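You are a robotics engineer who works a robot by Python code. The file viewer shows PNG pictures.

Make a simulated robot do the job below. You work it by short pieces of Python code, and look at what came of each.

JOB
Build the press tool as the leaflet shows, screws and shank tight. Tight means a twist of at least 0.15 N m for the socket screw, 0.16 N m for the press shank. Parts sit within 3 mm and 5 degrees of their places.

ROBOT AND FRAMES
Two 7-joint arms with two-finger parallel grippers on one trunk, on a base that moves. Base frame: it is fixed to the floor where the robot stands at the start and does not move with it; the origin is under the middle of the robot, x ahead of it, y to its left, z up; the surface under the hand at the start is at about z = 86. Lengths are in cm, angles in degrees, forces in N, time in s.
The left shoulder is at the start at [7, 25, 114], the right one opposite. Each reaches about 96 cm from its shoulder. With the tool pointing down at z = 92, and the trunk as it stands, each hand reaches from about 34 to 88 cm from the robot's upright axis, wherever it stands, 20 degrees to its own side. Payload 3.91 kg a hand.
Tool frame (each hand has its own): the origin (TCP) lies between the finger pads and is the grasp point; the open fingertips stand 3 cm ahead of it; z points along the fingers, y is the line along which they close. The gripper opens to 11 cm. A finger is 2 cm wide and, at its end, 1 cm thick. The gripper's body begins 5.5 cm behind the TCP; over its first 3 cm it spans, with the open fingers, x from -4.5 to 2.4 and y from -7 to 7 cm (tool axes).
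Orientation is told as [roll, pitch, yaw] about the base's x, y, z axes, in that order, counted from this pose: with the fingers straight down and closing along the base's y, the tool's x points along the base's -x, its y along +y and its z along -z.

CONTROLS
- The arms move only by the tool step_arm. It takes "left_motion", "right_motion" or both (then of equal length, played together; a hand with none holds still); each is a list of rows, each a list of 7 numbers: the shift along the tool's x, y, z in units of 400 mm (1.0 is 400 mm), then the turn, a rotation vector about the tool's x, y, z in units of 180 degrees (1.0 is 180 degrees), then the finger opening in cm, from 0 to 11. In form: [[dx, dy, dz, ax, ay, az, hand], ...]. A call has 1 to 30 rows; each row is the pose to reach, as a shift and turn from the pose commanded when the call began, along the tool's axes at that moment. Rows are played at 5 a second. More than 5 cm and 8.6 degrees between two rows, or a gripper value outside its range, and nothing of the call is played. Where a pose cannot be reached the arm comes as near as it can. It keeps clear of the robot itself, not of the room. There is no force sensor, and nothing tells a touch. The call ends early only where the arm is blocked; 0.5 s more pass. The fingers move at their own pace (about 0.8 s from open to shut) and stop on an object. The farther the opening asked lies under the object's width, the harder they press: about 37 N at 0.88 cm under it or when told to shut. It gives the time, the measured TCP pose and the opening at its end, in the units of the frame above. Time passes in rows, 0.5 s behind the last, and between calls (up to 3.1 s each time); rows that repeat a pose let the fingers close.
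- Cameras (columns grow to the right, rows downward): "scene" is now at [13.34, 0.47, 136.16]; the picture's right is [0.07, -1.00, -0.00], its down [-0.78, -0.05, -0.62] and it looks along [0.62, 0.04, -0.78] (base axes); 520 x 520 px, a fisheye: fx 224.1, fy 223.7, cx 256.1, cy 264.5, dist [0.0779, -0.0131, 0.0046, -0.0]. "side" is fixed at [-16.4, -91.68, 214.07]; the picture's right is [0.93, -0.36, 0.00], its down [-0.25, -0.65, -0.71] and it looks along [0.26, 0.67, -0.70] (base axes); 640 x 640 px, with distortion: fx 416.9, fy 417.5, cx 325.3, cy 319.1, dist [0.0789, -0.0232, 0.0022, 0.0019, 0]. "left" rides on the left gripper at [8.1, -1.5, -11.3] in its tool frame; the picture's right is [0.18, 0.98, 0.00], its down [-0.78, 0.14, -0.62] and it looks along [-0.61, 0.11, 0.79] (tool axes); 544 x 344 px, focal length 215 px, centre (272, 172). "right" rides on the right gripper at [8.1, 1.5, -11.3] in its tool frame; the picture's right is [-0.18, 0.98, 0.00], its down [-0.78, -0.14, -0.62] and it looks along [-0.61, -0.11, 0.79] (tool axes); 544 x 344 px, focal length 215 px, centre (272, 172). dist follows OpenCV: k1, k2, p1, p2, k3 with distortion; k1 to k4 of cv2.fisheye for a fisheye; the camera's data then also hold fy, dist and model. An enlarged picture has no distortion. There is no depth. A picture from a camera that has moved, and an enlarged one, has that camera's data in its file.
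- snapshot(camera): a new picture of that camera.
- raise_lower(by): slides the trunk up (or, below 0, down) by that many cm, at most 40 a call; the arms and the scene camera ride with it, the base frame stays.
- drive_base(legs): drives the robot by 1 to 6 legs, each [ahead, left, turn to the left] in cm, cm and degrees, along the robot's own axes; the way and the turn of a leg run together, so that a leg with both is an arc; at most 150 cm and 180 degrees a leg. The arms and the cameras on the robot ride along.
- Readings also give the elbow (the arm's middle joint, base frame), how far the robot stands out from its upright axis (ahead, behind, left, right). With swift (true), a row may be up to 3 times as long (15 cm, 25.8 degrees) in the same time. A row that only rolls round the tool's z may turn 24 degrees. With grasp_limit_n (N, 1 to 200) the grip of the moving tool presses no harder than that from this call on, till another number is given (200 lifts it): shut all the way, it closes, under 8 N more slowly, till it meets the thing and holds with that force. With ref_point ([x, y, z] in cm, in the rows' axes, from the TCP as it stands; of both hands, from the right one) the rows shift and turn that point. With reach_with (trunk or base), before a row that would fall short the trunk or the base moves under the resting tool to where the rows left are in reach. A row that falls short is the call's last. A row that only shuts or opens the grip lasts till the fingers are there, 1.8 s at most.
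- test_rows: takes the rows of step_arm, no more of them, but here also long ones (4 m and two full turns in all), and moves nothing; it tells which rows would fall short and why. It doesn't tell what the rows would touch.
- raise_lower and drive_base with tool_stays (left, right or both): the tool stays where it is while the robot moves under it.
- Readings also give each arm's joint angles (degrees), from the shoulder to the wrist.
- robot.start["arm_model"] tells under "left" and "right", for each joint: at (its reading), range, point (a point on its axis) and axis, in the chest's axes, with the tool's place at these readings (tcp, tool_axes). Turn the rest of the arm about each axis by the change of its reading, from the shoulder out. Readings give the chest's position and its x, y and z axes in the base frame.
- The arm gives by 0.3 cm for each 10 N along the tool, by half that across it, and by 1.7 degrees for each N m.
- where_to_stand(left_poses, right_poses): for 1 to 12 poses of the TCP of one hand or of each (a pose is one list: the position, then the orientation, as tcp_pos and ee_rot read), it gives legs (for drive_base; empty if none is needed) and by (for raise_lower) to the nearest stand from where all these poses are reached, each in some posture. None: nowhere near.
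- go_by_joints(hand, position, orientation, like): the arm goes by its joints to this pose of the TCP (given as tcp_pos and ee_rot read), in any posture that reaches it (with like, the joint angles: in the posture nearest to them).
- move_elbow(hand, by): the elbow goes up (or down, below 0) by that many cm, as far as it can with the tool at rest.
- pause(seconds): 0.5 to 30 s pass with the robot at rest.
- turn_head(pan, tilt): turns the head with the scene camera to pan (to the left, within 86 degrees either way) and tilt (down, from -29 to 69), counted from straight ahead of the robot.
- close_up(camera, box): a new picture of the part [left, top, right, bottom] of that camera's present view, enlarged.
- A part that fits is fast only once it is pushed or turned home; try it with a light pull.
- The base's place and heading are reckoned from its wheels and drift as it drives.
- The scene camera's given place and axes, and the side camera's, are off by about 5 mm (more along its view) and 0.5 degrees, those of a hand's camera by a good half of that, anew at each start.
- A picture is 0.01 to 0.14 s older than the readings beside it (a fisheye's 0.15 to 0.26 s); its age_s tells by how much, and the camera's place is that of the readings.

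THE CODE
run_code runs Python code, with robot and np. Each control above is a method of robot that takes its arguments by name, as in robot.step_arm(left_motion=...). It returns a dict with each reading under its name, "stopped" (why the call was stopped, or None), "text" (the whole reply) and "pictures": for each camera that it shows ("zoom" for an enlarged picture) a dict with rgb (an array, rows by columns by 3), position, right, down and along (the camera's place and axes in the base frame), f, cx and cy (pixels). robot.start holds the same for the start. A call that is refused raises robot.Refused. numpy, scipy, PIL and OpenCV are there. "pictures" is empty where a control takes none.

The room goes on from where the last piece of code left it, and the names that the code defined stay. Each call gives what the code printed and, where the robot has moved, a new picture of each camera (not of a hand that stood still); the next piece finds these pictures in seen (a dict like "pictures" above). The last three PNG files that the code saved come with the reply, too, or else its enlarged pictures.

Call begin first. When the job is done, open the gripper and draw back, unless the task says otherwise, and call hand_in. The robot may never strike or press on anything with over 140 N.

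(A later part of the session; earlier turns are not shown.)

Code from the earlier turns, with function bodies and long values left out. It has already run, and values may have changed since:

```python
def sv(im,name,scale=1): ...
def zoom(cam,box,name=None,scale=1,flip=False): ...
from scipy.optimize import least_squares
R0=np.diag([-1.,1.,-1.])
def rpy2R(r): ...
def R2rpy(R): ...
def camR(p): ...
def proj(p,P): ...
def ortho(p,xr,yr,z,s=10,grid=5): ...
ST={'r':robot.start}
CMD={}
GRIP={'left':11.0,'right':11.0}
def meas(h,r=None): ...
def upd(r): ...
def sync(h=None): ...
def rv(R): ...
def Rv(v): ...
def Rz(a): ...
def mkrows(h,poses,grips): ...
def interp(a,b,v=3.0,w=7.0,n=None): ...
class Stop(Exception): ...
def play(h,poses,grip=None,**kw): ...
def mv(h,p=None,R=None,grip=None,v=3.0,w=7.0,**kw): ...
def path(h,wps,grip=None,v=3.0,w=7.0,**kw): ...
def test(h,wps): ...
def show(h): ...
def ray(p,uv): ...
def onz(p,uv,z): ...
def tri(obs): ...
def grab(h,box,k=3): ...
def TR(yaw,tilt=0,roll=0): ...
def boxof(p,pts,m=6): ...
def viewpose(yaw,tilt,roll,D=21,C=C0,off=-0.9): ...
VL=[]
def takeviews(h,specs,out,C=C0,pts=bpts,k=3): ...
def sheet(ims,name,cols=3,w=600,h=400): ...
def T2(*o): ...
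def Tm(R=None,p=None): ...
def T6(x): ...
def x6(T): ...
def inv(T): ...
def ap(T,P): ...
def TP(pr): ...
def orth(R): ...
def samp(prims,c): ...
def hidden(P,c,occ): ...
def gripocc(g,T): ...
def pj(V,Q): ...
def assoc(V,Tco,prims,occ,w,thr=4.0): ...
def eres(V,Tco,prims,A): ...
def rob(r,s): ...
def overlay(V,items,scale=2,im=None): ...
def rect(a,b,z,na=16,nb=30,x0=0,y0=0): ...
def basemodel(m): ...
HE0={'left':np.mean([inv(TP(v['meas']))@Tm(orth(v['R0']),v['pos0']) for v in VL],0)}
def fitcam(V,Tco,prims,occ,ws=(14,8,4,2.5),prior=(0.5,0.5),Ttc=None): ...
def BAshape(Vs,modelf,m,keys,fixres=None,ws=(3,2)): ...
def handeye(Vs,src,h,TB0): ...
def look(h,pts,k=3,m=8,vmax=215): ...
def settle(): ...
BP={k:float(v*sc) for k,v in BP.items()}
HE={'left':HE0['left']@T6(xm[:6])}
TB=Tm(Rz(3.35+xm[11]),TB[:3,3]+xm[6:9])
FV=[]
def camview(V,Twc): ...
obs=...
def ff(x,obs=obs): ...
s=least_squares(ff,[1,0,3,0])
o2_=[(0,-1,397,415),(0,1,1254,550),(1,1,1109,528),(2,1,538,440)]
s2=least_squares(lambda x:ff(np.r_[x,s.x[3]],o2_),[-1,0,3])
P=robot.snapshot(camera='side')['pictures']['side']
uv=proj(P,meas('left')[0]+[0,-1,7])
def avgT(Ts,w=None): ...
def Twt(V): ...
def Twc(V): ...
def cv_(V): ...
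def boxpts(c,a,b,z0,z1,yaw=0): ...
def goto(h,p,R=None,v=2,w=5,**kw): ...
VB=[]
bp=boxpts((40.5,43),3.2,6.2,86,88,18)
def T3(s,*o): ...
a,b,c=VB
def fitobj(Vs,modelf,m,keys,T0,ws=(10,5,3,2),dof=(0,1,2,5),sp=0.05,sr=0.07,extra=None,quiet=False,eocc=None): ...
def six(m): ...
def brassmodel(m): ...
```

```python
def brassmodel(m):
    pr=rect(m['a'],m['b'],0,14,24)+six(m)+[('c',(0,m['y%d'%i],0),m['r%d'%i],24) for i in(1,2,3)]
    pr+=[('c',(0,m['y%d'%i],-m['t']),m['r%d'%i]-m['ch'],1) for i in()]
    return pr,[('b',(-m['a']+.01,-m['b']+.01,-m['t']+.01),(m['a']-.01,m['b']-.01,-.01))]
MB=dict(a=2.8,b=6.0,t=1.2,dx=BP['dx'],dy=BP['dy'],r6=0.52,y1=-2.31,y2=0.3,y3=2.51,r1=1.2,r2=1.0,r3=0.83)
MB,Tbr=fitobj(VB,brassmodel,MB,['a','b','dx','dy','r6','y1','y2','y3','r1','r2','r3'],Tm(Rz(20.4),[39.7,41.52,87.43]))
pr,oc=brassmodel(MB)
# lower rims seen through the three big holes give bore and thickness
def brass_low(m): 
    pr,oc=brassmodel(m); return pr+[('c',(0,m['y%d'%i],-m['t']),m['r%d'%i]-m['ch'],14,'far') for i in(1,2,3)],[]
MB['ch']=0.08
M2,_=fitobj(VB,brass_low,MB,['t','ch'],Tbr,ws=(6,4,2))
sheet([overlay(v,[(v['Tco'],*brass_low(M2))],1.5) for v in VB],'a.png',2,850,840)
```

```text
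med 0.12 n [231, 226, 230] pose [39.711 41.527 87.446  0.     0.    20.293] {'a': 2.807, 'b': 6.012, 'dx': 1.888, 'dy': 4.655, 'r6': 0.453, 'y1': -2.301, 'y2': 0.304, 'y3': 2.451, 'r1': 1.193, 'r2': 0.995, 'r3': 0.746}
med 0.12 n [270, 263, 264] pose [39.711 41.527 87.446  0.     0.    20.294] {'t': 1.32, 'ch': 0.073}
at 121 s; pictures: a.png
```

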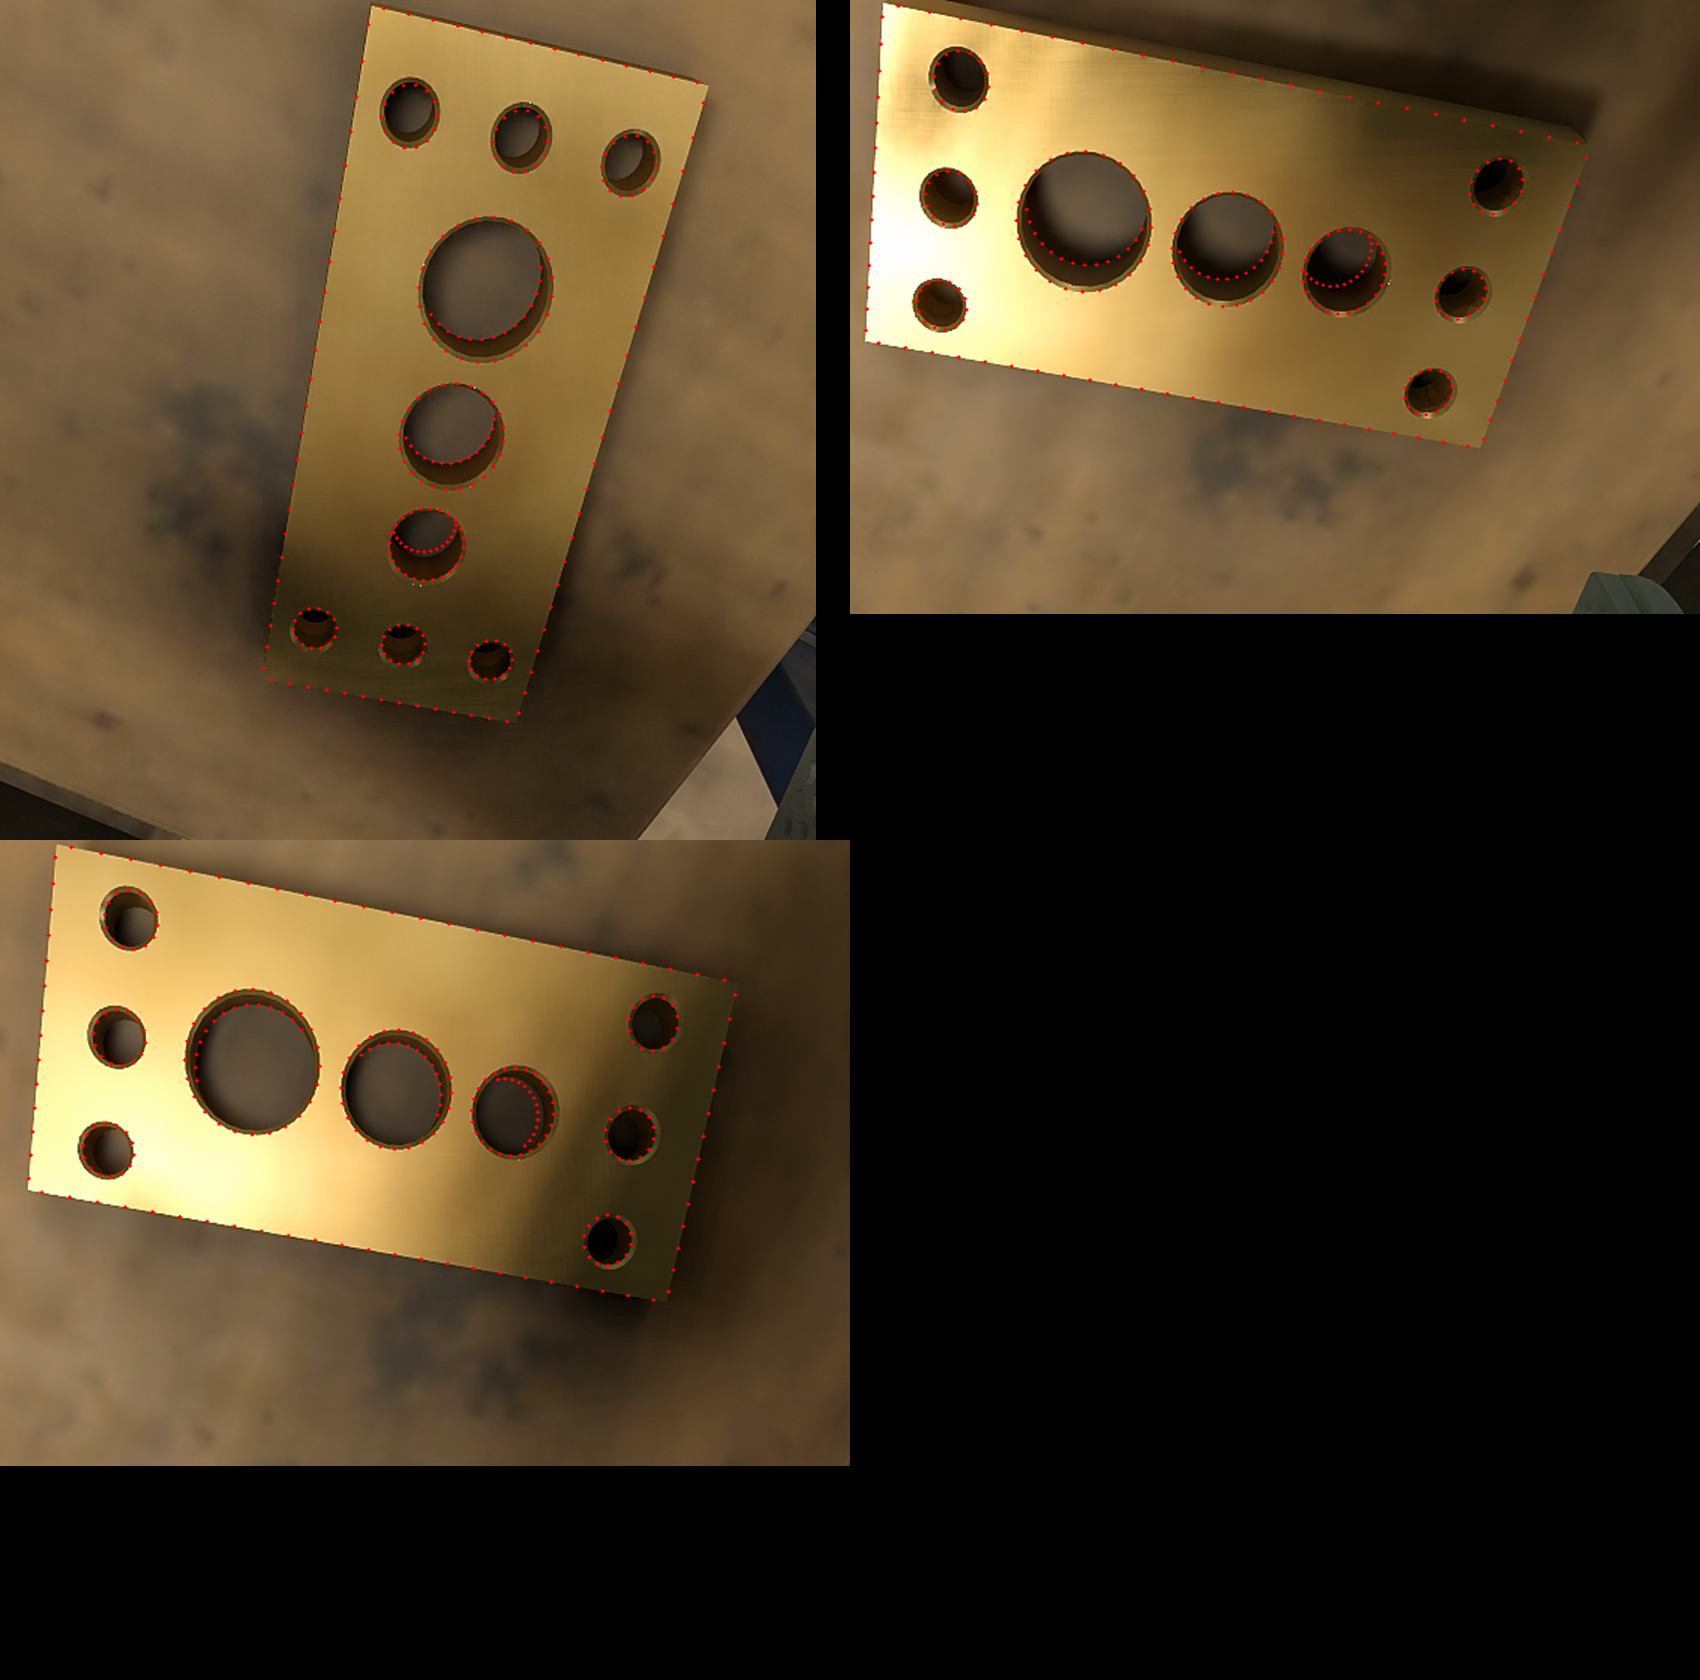

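```python
MB.update(dx=1.905,dy=4.71,r6=0.515,y3=2.505,r3=0.82,t=1.3)
MB,Tbr=fitobj(VB,brassmodel,MB,['a','b','dx','dy','r6','y1','y2','y3','r1','r2','r3'],Tbr,ws=(2.5,2,1.5))
M2,_=fitobj(VB,brass_low,MB,['t','ch'],Tbr,ws=(4,2))
sheet([overlay(v,[(v['Tco'],*brass_low(M2))],1.5) for v in VB[1:]],'a.png',2,850,640)
# base thickness from the side faces
def base_low(m):
    pr,oc=basemodel(m); return pr+rect(m['a'],m['b'],-m['t'],10,20),oc+[('b',(-m['a']+.01,-m['b']+.01,-m['t']+.01),(m['a']-.01,m['b']-.01,-.01))]
BP['t']=2.2
M3,T_=fitobj([VL[3],VL[21],VL[16]],base_low,BP,['t'],TB,ws=(6,4,2))
```

```text
med 0.08 n [230, 222, 232] pose [39.712 41.529 87.445  0.     0.    20.285] {'a': 2.807, 'b': 6.013, 'dx': 1.904, 'dy': 4.71, 'r6': 0.502, 'y1': -2.303, 'y2': 0.302, 'y3': 2.507, 'r1': 1.193, 'r2': 0.996, 'r3': 0.799}
med 0.08 n [273, 267, 273] pose [39.711 41.529 87.445  0.     0.    20.287] {'t': 1.331, 'ch': 0.073}
med 0.16 n [381, 393, 391] pose [41.37  14.849 88.397  0.     0.     3.455] {'t': 2.56}
at 121 s; pictures: a.png
```

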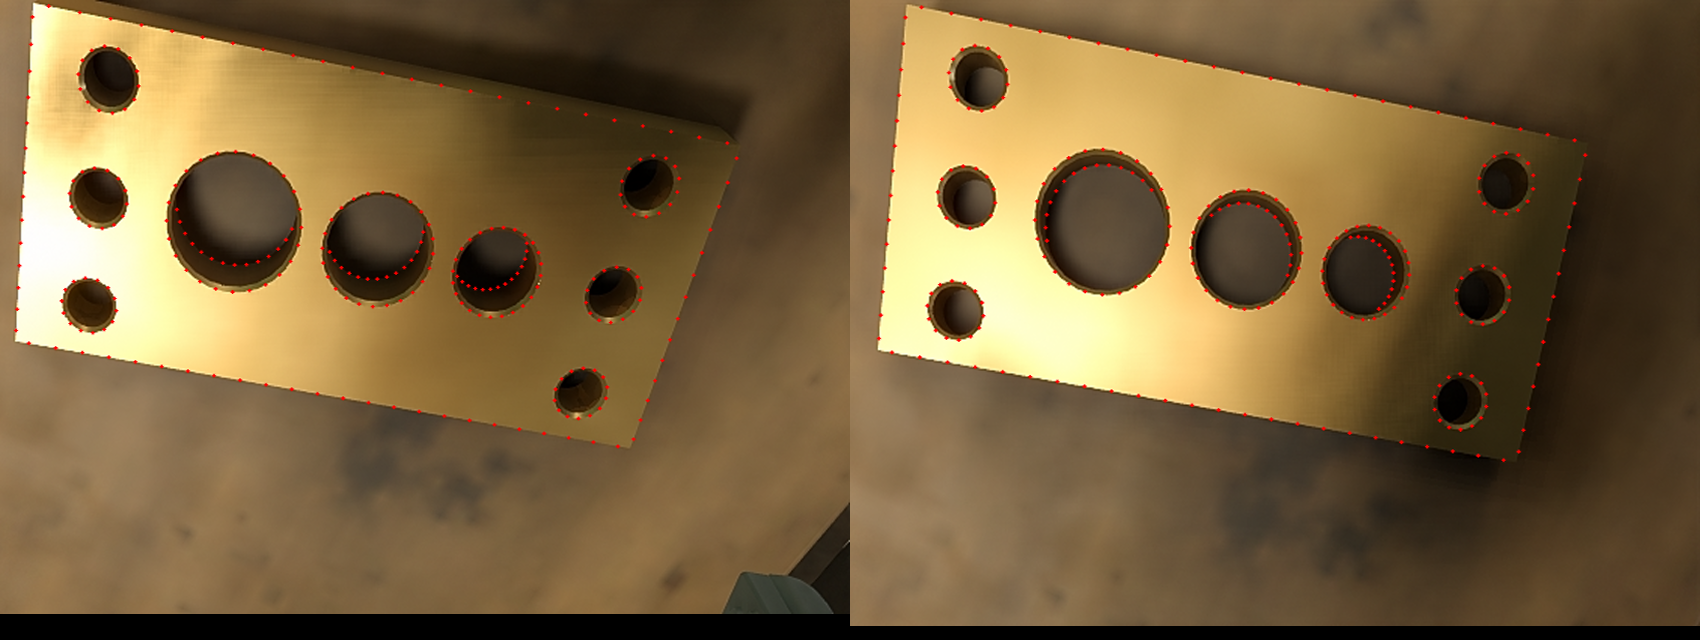

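```python
sc=4.7/BP['dy']
BP={k:float(v*sc) for k,v in BP.items()}; BP['t']=2.5; BP['dx']=1.9; BP['py']=8.4
pr,oc=basemodel(BP)
for v in VL:
    v['Tco'],e,n,x=fitcam(v,inv(Twc(v))@TB,pr,oc,Ttc=HE['left'],ws=(4,2.5,2),prior=(1,1))
def f(x,raw=False):
    H=HE['left']@T6(x[:6]); Tb=Tm(Rz(x[9])@TB[:3,:3],TB[:3,3]+x[6:9]); o=[]
    for v in VL:
        Tt=Tb@inv(v['Tco'])@inv(H); S_=Twt(v); o.append(np.r_[Tt[:3,3]-S_[:3,3],rv(Tt[:3,:3]@S_[:3,:3].T)])
    o=np.array(o)
    fo=[proj(camview(FV[i],H),np.array([sx*x[10],s*(FV[i]['g']/2+x[12]),x[11]]))-np.array([u,v])/1.5 for ob,sx in((obs,1),(o2_,-1)) for i,s,u,v in ob]
    return o if raw else np.r_[(o/0.07).ravel(),np.ravel(fo)/1.5,(x[11]-2.95)/0.08]
s=least_squares(f,np.r_[np.zeros(10),1,3,0.1]); print(s.x,f(s.x,True).std(0))
HE['left']=HE['left']@T6(s.x[:6]); TB=Tm(Rz(s.x[9])@TB[:3,:3],TB[:3,3]+s.x[6:9]); print(HE['left'],x6(TB))
MB.update(a=2.8,b=6.0,dx=1.9,dy=4.7,r6=0.5,y1=-2.3,y2=0.3,y3=2.5,r1=1.19,r2=0.993,r3=0.797,t=1.4)
_,Tbr=fitobj(VB,brassmodel,MB,[],Tbr,ws=(4,2))
def yawof(T): return np.degrees(np.arctan2(T[1,0],T[0,0]))
Rg=TR(yawof(Tbr)+90); c=ap(Tbr,[0,0.1,0])
goto('left',[c[0],c[1],99],Rg,grip=7.5)
goto('left',[c[0],c[1],92],Rg); settle(); show('left')
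V=look('left',ap(Tbr,boxpts((0,0),3,6,-1.4,0)),3); _,T_=fitobj([V],brassmodel,MB,[],Tbr,ws=(8,4,2))
print('plate in tool',x6(HE['left']@V['Tco']@Tm(R0@Rz(90))))
sv(overlay(V,[(V['Tco'],*brassmodel(MB))],1.5),'a.png')
```

```text
[ 0.004 -0.041  0.083 -0.005  0.006 -0.015  0.003  0.003  0.032  0.015  0.954  2.952  0.084] [0.056 0.072 0.061 0.113 0.066 0.054]
[[  0.178  -0.778  -0.602   7.8  ]
 [  0.984   0.143   0.106  -1.386]
 [  0.003  -0.612   0.791 -11.19 ]
 [  0.      0.      0.      1.   ]] [41.379 14.848 88.459  0.     0.     3.499]
med 0.09 n [231, 225, 231] pose [39.709 41.533 87.411  0.     0.    20.304] {}
left t 127.2 p [39.81 41.46 92.2 ] rpy [0.0, 0.1, 110.4] g 7.49 | m-c [ 0.136 -0.167  0.2  ] [-0.09 -0.03  0.1 ] | q [62.5, 95.3, -85.5, 97.4, -90.4, 66.8, -67.5] el [5.46, 40.89, 125.81] chest [0.34, -24.26, 124.9]
med 0.08 n [222] pose [39.725 41.533 87.375  0.     0.    20.293] {}
plate in tool [  -0.091    0.061    4.75     0.16     0.011 -179.936]
at 127 s; pictures: scene, left, side, a.png
```

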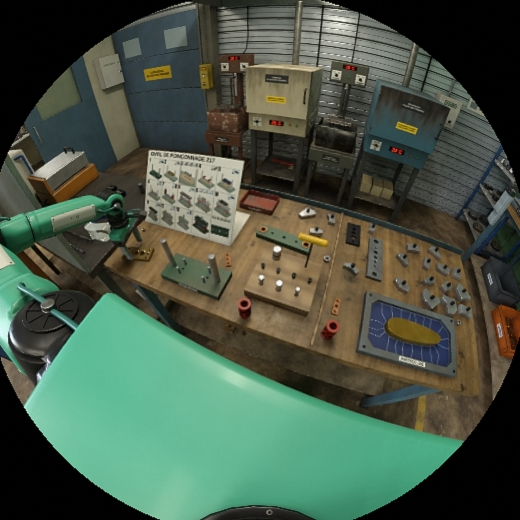

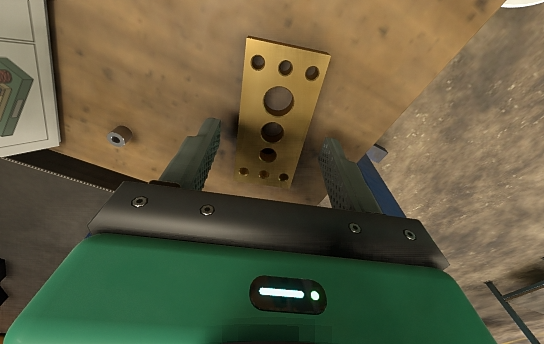

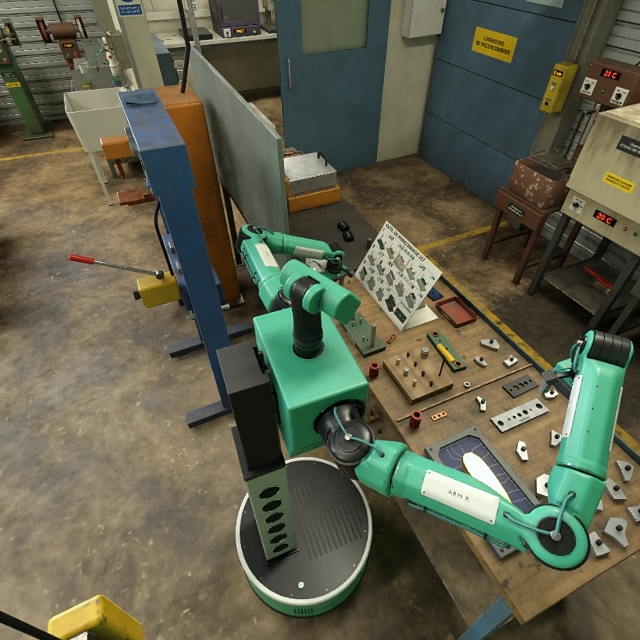

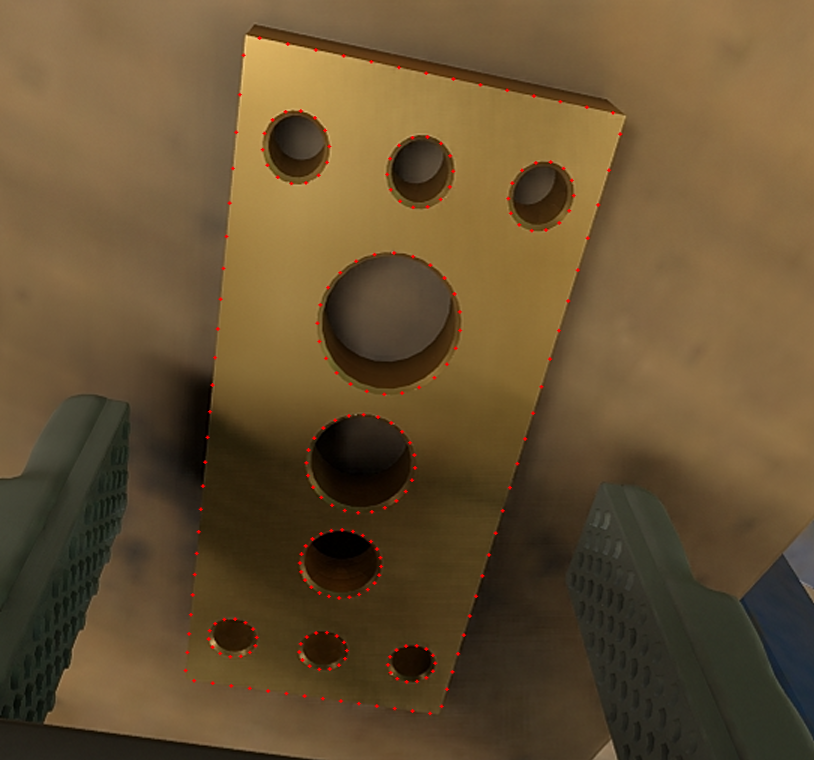

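```python
def rel(h,d,**kw): return mv(h,CMD[h][0]+np.array(d,float),**kw)
def grip(h,g,**kw):
    r=mv(h,grip=g,**kw); r=settle(); return r[h+'_grip_width']
def inhand(h,Tto,model,pts,k=3,ws=(10,5,3,2),prior=(0.5,1.0),V=None,extra=[]):
    if V is None: V=look(h,ap(TP(meas(h))@Tto,pts),k)
    Tco,e,n,x=fitcam(V,inv(HE[h])@Tto,model[0],model[1]+extra,ws=ws,prior=prior,Ttc=HE[h])
    T=HE[h]@Tco; print('in hand: med %.2f n %d'%(e,n),'change',x6(inv(Tto)@T)); V['Tcp']=Tco
    return T,V
Tto=HE['left']@V['Tco']
rel('left',np.r_[(CMD['left'][1]@[0,0.06,0])[:2],-2.85],v=1)
Tto=Tm(p=[0,-0.06,-2.85])@Tto
print(grip('left',0)); show('left')
rel('left',[0,0,3],v=1); settle(); show('left')
Tto,V=inhand('left',Tto,brassmodel(MB),boxpts((0,0),3,6,-1.4,0)); print(x6(Tto@Tm(Rz(90)@R0)))
sv(overlay(V,[(V['Tcp'],*brassmodel(MB))],1.5),'a.png')
```

```text
5.58
left t 129.7 p [39.72 41.52 89.13] rpy [0.1, 0.1, 110.4] g 5.58 | m-c [ 0.102 -0.086 -0.02 ] [-0.13  0.06  0.1 ] | q [60.1, 93.4, -87.2, 95.5, -90.8, 62.9, -67.6] el [6.59, 40.82, 124.79] chest [0.33, -24.28, 124.9]
left t 131.3 p [39.8  41.6  92.27] rpy [0.3, 0.2, 110.4] g 5.58 | m-c [ 0.182 -0.006  0.12 ] [-0.29  0.21  0.1 ] | q [61.5, 95.4, -84.4, 97.5, -90.2, 67.1, -67.6] el [5.15, 40.54, 125.75] chest [0.27, -24.07, 124.75]
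in hand: med 0.08 n 152 change [ 0.003 -0.015  0.172  0.021 -0.135 -0.002]
[-0.076 -0.002  1.727  0.142 -0.123  0.066]
at 131 s; pictures: scene, left, side, a.png
```

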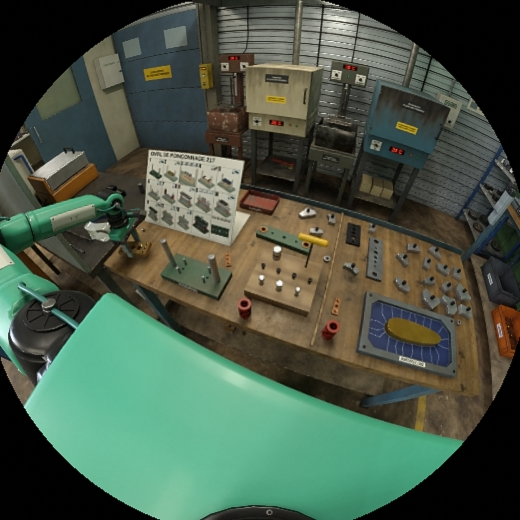

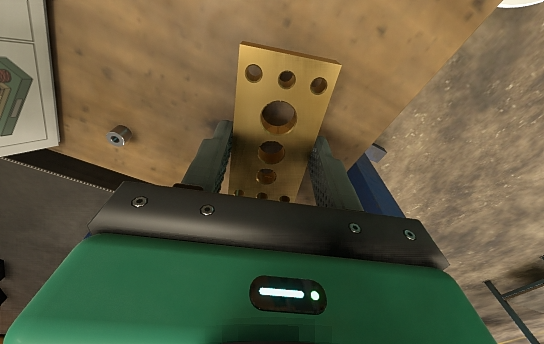

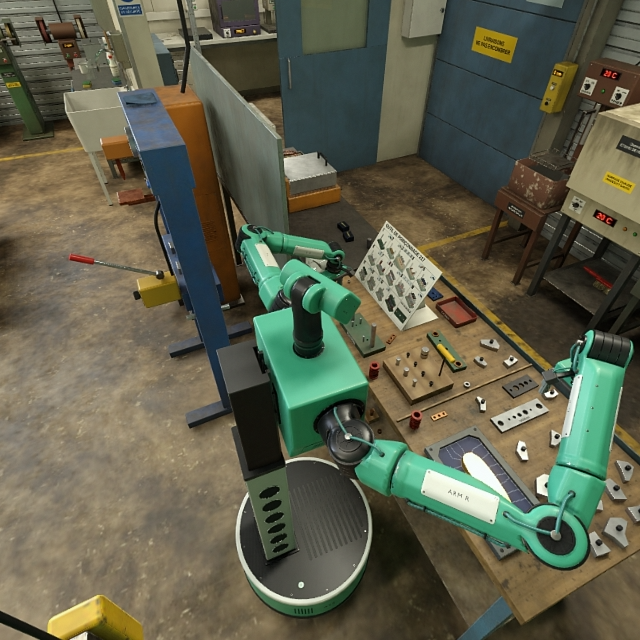

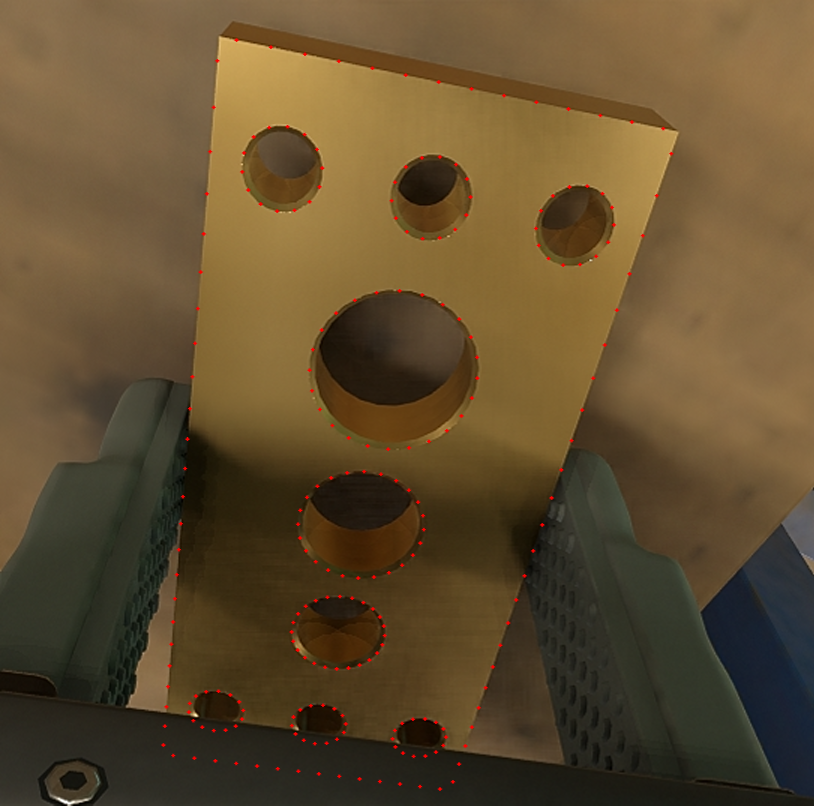

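```python
def toolfor(Tbo,Tto): 
    T=TB@Tbo@inv(Tto); return T[:3,3],T[:3,:3]
def reocc(occ,T):
    """occluders of another object; T maps this object's frame into that one's"""
    out=[]
    for o in occ:
        if isinstance(o[-1],np.ndarray) and o[-1].shape==(4,4): out.append(o[:-1]+(o[-1]@T,))
        else: out.append(o+(T,))
    return out
def grow(occ,d=0.08):
    out=[]
    for o in occ:
        if o[0]=='b': out.append(('b',np.array(o[1])-d,np.array(o[2])+d)+tuple(o[3:]))
        else: out.append(('y',o[1],o[2]+d,o[3]-d,o[4]+d)+tuple(o[5:]))
    return out
ASM={'model':basemodel(BP)}
def observe(h,Tto,model,box=(170,0,370,200),k=3,name='a.png',refit=True,pp=(0.2,0.3),ws=(8,4,2.5,2),sc=1.5):
    V=grab(h,box,k); H=HE[h]; bm=ASM['model']
    Tcb=inv(Twc(V))@TB; Tcp=inv(H)@Tto
    if refit and model is not None:
        Tcp,e1,n1,x1=fitcam(V,Tcp,model[0],model[1]+grow(reocc(bm[1],inv(Tcb)@Tcp)),ws=ws[1:],prior=pp,Ttc=H)
    else: e1=n1=0
    ob=bm[1]+(grow(reocc(model[1],inv(Tcp)@Tcb),0.2) if model is not None else [])
    Tcb,e2,n2,x2=fitcam(V,Tcb,bm[0],ob,ws=ws,prior=(0.3,0.05),Ttc=H)
    Tbo=inv(Tcb)@Tcp; V['Tcb']=Tcb; V['Tcp']=Tcp
    tw=TB@inv(Tcb)@inv(H)
    print('part %.2f/%d base %.2f/%d'%(e1,n1,e2,n2),'slip',x6(inv(Tto)@H@Tcp),'| in base',x6(Tbo),'| vis-cmd',tw[:3,3]-CMD[h][0])
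    if name:
        it=[(Tcb,bm[0],ob+gripocc(V['g'],H@Tcb))]
        if model is not None: it.append((Tcp,model[0],model[1]+reocc(bm[1],Tbo)+gripocc(V['g'],H@Tcp)))
        sv(overlay(V,it,sc),name)
    ST['V']=V
    return Tbo,H@Tcp
def correct(h,Tbo,Tdes,dz=0,gain=1,v=0.5):
    D=TB@Tm(p=[0,0,dz])@Tdes@inv(Tbo)@inv(TB); T=D@TP(CMD[h])
    mv(h,T[:3,3],T[:3,:3],v=v,w=3); settle()
p,R=toolfor(Tm(p=[0,0,1.4+3.08+0.5]),Tto); print(p)
goto('left',[39.7,41.5,107],v=2)
goto('left',[p[0],p[1],107],R,v=2)
goto('left',p+[0,0,3],R,v=2); settle(); show('left')
Tbo,Tto=observe('left',Tto,brassmodel(MB))
```

```text
[41.386 14.775 95.167]
left t 138.6 p [41.49 14.59 98.14] rpy [0.5, 0.3, 93.6] g 5.58 | m-c [ 0.104 -0.185 -0.027] [-0.2   0.35  0.03] | q [63.4, 80.7, -74.9, 127.4, -99.9, 83.6, -39.8] el [14.7, 39.82, 121.76] chest [0.32, -24.2, 124.87]
part 0.14/155 base 0.18/49 slip [ 0.004 -0.004  0.004 -0.019 -0.011 -0.004] | in base [ 0.064 -0.252  7.936 -0.147  0.258  0.055] | vis-cmd [ 0.083 -0.239 -0.049]
at 139 s; pictures: scene, left, side, a.png
```

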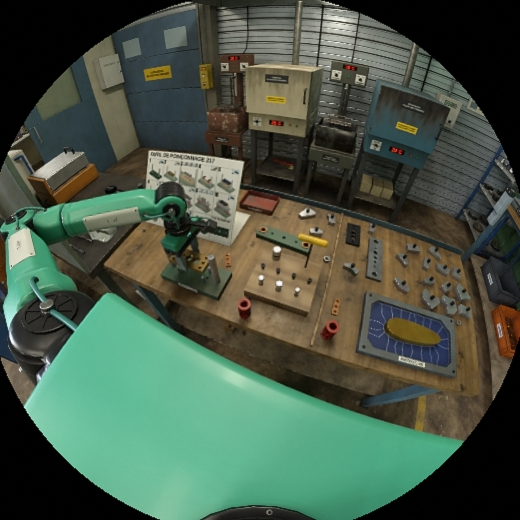

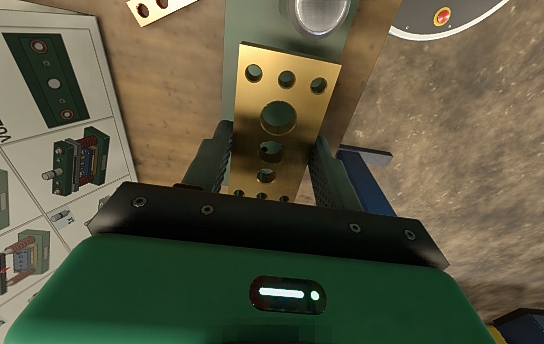

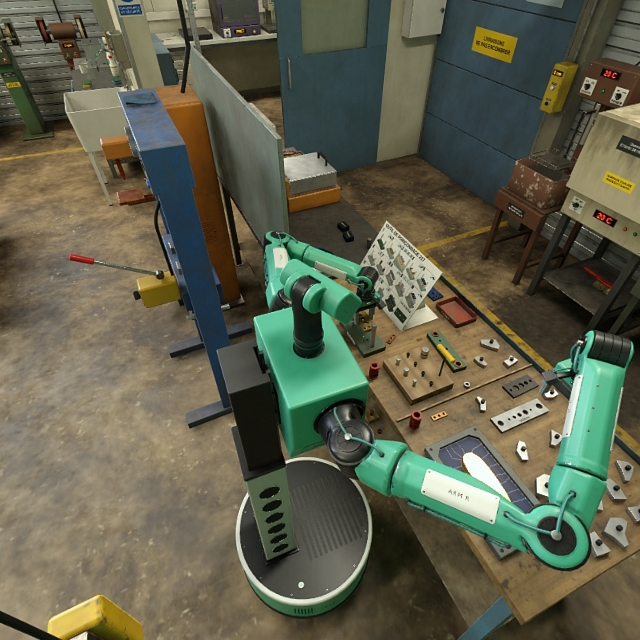

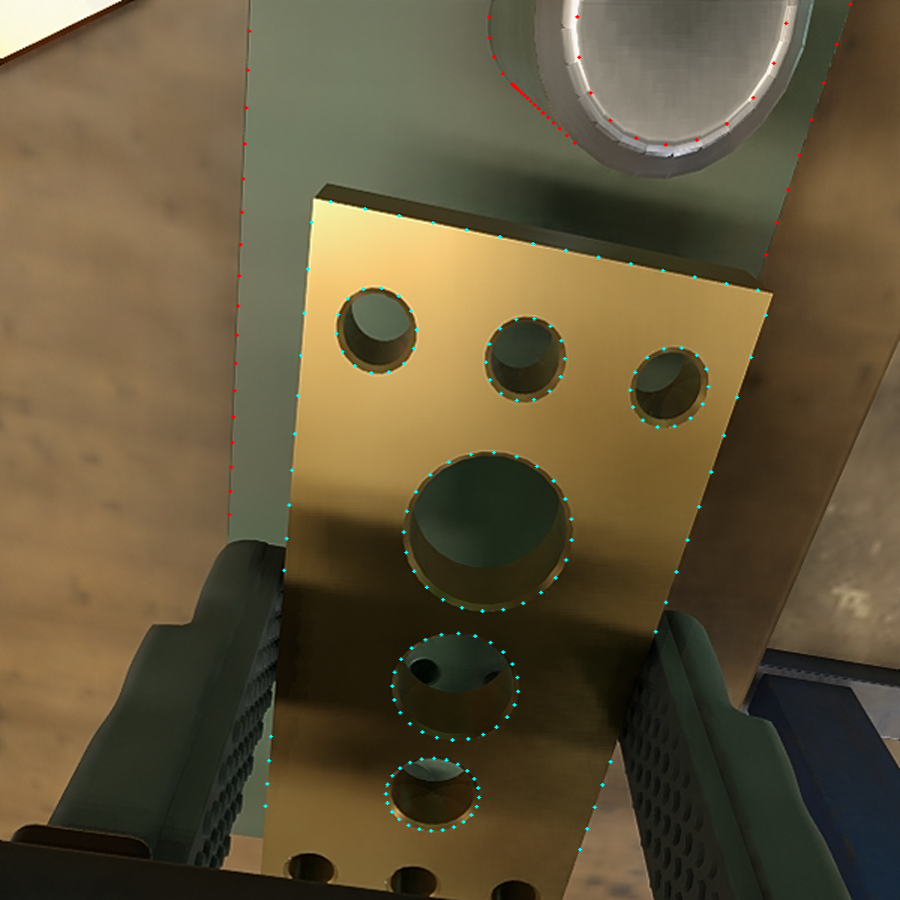

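```python
def scenezoom(P3,half=43,cam='scene'):
    P=robot.snapshot(camera=cam)['pictures'][cam]; uv=proj(P,np.array(P3,float))
    p=dict(robot.close_up(camera=cam,box=[int(uv[0]-half),int(uv[1]-half),int(uv[0]+half+1),int(uv[1]+half+1)])['pictures']['zoom'])
    p['Twc']=Tm(orth(camR(p)),np.array(p['position'])); p['h']=None
    return p
def handocc(g,T):
    return gripocc(g,T)+[('b',(3,-3.6,-15),(11.5,3.6,-10),T),('y',(0,0),5.5,-26,-9,T),('b',(-1.3,-g/2-2.2,-6),(1.3,g/2+2.2,-2),T)]
def joint(h,Tto,model,box=(170,0,370,200),k=3,refit=True,pp=(0.2,0.3),ws=(8,4,2.5,2),name='a.png',second=True,focus=None):
    Tbo,Tto2=observe(h,Tto,model,box,k,None,refit,pp,ws); V=ST['V']; H=HE[h]; bm=ASM['model']; Tcp=V['Tcp']
    Tcb_prior=inv(Twc(V))@TB; Tcb0=V['Tcb']
    W=scenezoom(ap(TB,[0,0,4] if focus is None else focus)); Tsb0=inv(W['Twc'])@TB
    if 'scorr' in ST: Tsb0=Tsb0@ST['scorr']
    x=np.zeros(12)
    def un(x):
        Tcb=Tcb0@T6(x[:6]); Tsb=Tsb0@T6(x[6:]); Tbo=inv(Tcb)@Tcp; return Tcb,Tsb,Tbo
    def occs(Tcb,Tbo):
        ob=bm[1]+grow(reocc(model[1],inv(Tbo)),0.15)+handocc(V['g'],H@Tcb)
        op=model[1]+grow(reocc(bm[1],Tbo))+handocc(V['g'],H@Tcp); return ob,op
    for w1,w2 in ((3,14),(3,7),(2.5,4),(2,2.5),(2,2)):
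        Tcb,Tsb,Tbo=un(x); ob,op=occs(Tcb,Tbo)
        A1=assoc(V,Tcb,bm[0],bm[1]+grow(reocc(model[1],inv(Tbo)),0.2)+gripocc(V['g'],H@Tcb),w1)
        A2=assoc(W,Tsb,bm[0],ob,w2,3); A3=assoc(W,Tsb@Tbo,model[0],op,w2,3)
        def f(x):
            Tcb,Tsb,Tbo=un(x); d=x6(inv(Tcb_prior)@Tcb); dt=(inv(Tcb)@inv(H))[:3,3]-(inv(Tcb_prior)@inv(H))[:3,3]
            ds=x6(inv(inv(W['Twc'])@TB)@Tsb)
            return np.r_[rob(eres(V,Tcb,bm[0],A1),0.5)*A1['wt'],rob(eres(W,Tsb,bm[0],A2),max(.4,w2/5))*A2['wt'],rob(eres(W,Tsb@Tbo,model[0],A3),max(.4,w2/5))*A3['wt']*(w2<10),dt/0.1,d[3:]/0.07,ds[:3]/1.0,ds[3:]/0.5]
        s=least_squares(f,x,x_scale='jac',max_nfev=20); x=s.x
    Tcb,Tsb,Tbo=un(x); ob,op=occs(Tcb,Tbo); ST['scorr']=inv(inv(W['Twc'])@TB)@Tsb
    tw=TB@inv(Tcb)@inv(H); V['Tcb']=Tcb; W['Tsb']=Tsb; ST['W']=W
    print('JOINT scene base %.2f/%d part %.2f/%d'%(np.median(abs(eres(W,Tsb,bm[0],A2))),len(A2['k']),np.median(abs(eres(W,Tsb@Tbo,model[0],A3))) if len(A3['k']) else 0,len(A3['k'])),'| in base',x6(Tbo),'| vis-cmd',tw[:3,3]-CMD[h][0],'vis-meas',tw[:3,3]-Twt(V)[:3,3])
    if name:
        a=overlay(V,[(Tcb,bm[0],bm[1]+reocc(model[1],inv(Tbo))+gripocc(V['g'],H@Tcb)),(Tcp,model[0],model[1]+reocc(bm[1],Tbo)+gripocc(V['g'],H@Tcp))],1.5)
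        b=overlay(W,[(Tsb,bm[0],ob),(Tsb@Tbo,model[0],op)],1.75)
        sheet([a,b],name,2,910,910)
    return Tbo,Tto2
Tbo,Tto=joint('left',Tto,brassmodel(MB),name=None)
correct('left',Tbo,Tm(p=[0,0,1.4+3.08+0.4]),v=1)
Tbo,Tto=joint('left',Tto,brassmodel(MB))
```

```text
part 0.15/156 base 0.20/49 slip [ 0.    -0.     0.    -0.005 -0.01  -0.001] | in base [ 0.062 -0.249  7.94  -0.157  0.241  0.053] | vis-cmd [ 0.081 -0.237 -0.044]
JOINT scene base 0.19/247 part 0.22/99 | in base [ 0.067 -0.254  7.917 -0.148  0.25   0.051] | vis-cmd [ 0.086 -0.242 -0.067] vis-meas [-0.034 -0.092 -0.054]
part 0.16/156 base 0.22/54 slip [ 0.     0.     0.    -0.004  0.006 -0.002] | in base [ 0.089  0.025  4.868  0.036 -0.196  0.125] | vis-cmd [ 0.168 -0.213 -0.08 ]
JOINT scene base 0.15/156 part 0.21/104 | in base [ 0.088  0.024  4.869  0.022 -0.198  0.114] | vis-cmd [ 0.167 -0.213 -0.079] vis-meas [-0.02   0.013 -0.03 ]
at 140 s; pictures: scene, left, side, a.png
```

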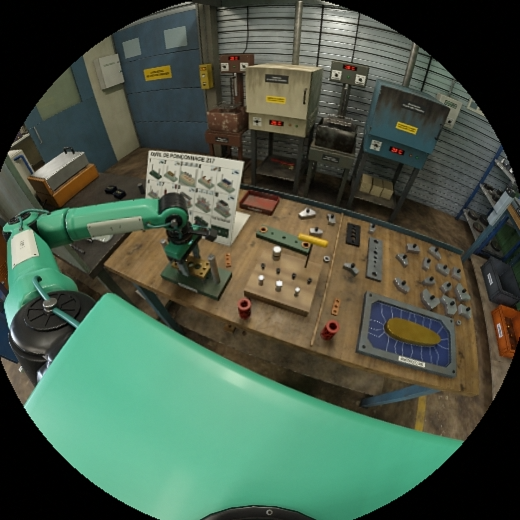

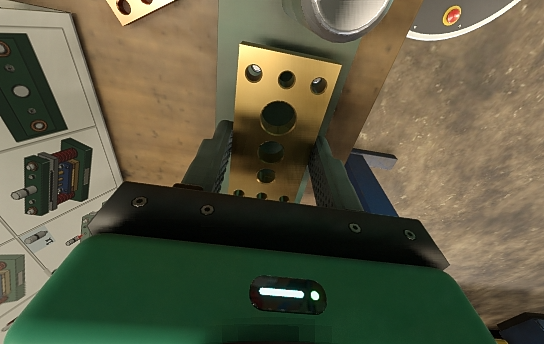

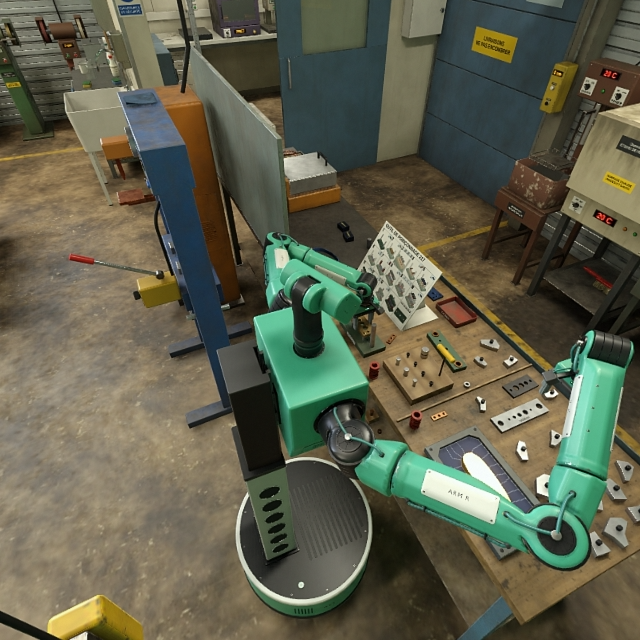

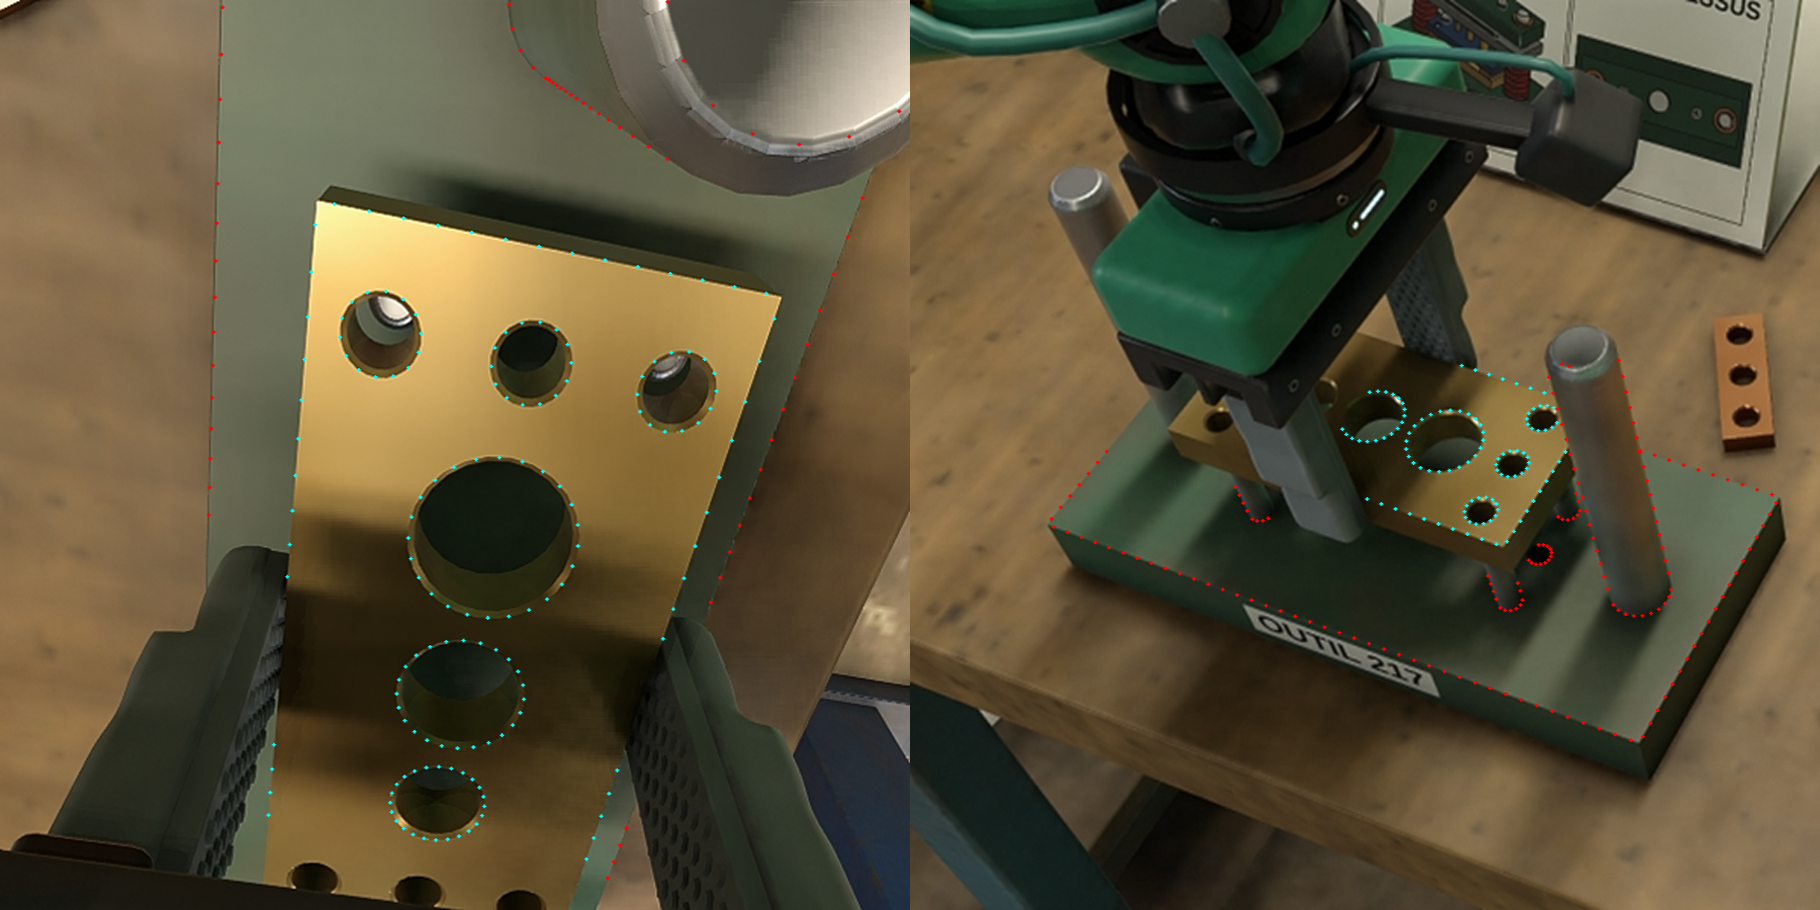

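```python
Mb=brassmodel(MB)
correct('left',Tbo,Tm(p=[0,0,1.4+3.08+0.2]))
Tbo,Tto=joint('left',Tto,Mb,name=None)
if np.hypot(*Tbo[:2,3])>0.04:
    correct('left',Tbo,Tm(p=[0,0,1.4+3.08+0.15])); Tbo,Tto=joint('left',Tto,Mb,name=None)
if np.hypot(*Tbo[:2,3])<0.07:
    correct('left',Tbo,Tm(p=[0,0,1.4+3.08-0.5]),v=0.2); show('left')
    Tbo,Tto=joint('left',Tto,Mb)
```

```text
part 0.16/155 base 0.24/55 slip [-0.001  0.    -0.    -0.002 -0.005  0.006] | in base [-0.046  0.08   4.758  0.068 -0.213  0.064] | vis-cmd [ 0.11  -0.139 -0.001]
JOINT scene base 0.15/157 part 0.24/106 | in base [-0.044  0.079  4.755  0.045 -0.193  0.061] | vis-cmd [ 0.113 -0.139 -0.004] vis-meas [ 0.001  0.027 -0.019]
part 0.17/155 base 0.29/50 slip [ 0.    -0.     0.    -0.006 -0.008 -0.001] | in base [ 0.042 -0.044  4.628  0.035 -0.241  0.087] | vis-cmd [ 0.15  -0.182 -0.007]
JOINT scene base 0.14/151 part 0.25/101 | in base [ 0.045 -0.048  4.629 -0.002 -0.228  0.07 ] | vis-cmd [ 0.154 -0.185 -0.005] vis-meas [-0.041 -0.009 -0.087]
left t 144.3 p [41.36 14.76 94.35] rpy [0.5, 0.2, 93.6] g 5.58 | m-c [ 0.131 -0.204  0.182] [-0.16 -0.02  0.33] | q [59.5, 79.7, -77.1, 125.6, -104.0, 79.4, -40.1] el [14.6, 39.72, 120.74] chest [0.4, -24.2, 124.99]
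part 0.16/156 base 0.24/43 slip [-0.    -0.     0.002  0.012 -0.017  0.003] | in base [-0.015  0.005  4.02  -0.048  0.373  0.076] | vis-cmd [ 0.151 -0.179  0.032]
JOINT scene base 0.17/141 part 0.30/104 | in base [-0.011  0.004  4.026 -0.042  0.396  0.066] | vis-cmd [ 0.155 -0.18   0.039] vis-meas [ 0.009 -0.009 -0.098]
at 144 s; pictures: scene, left, side, a.png
```

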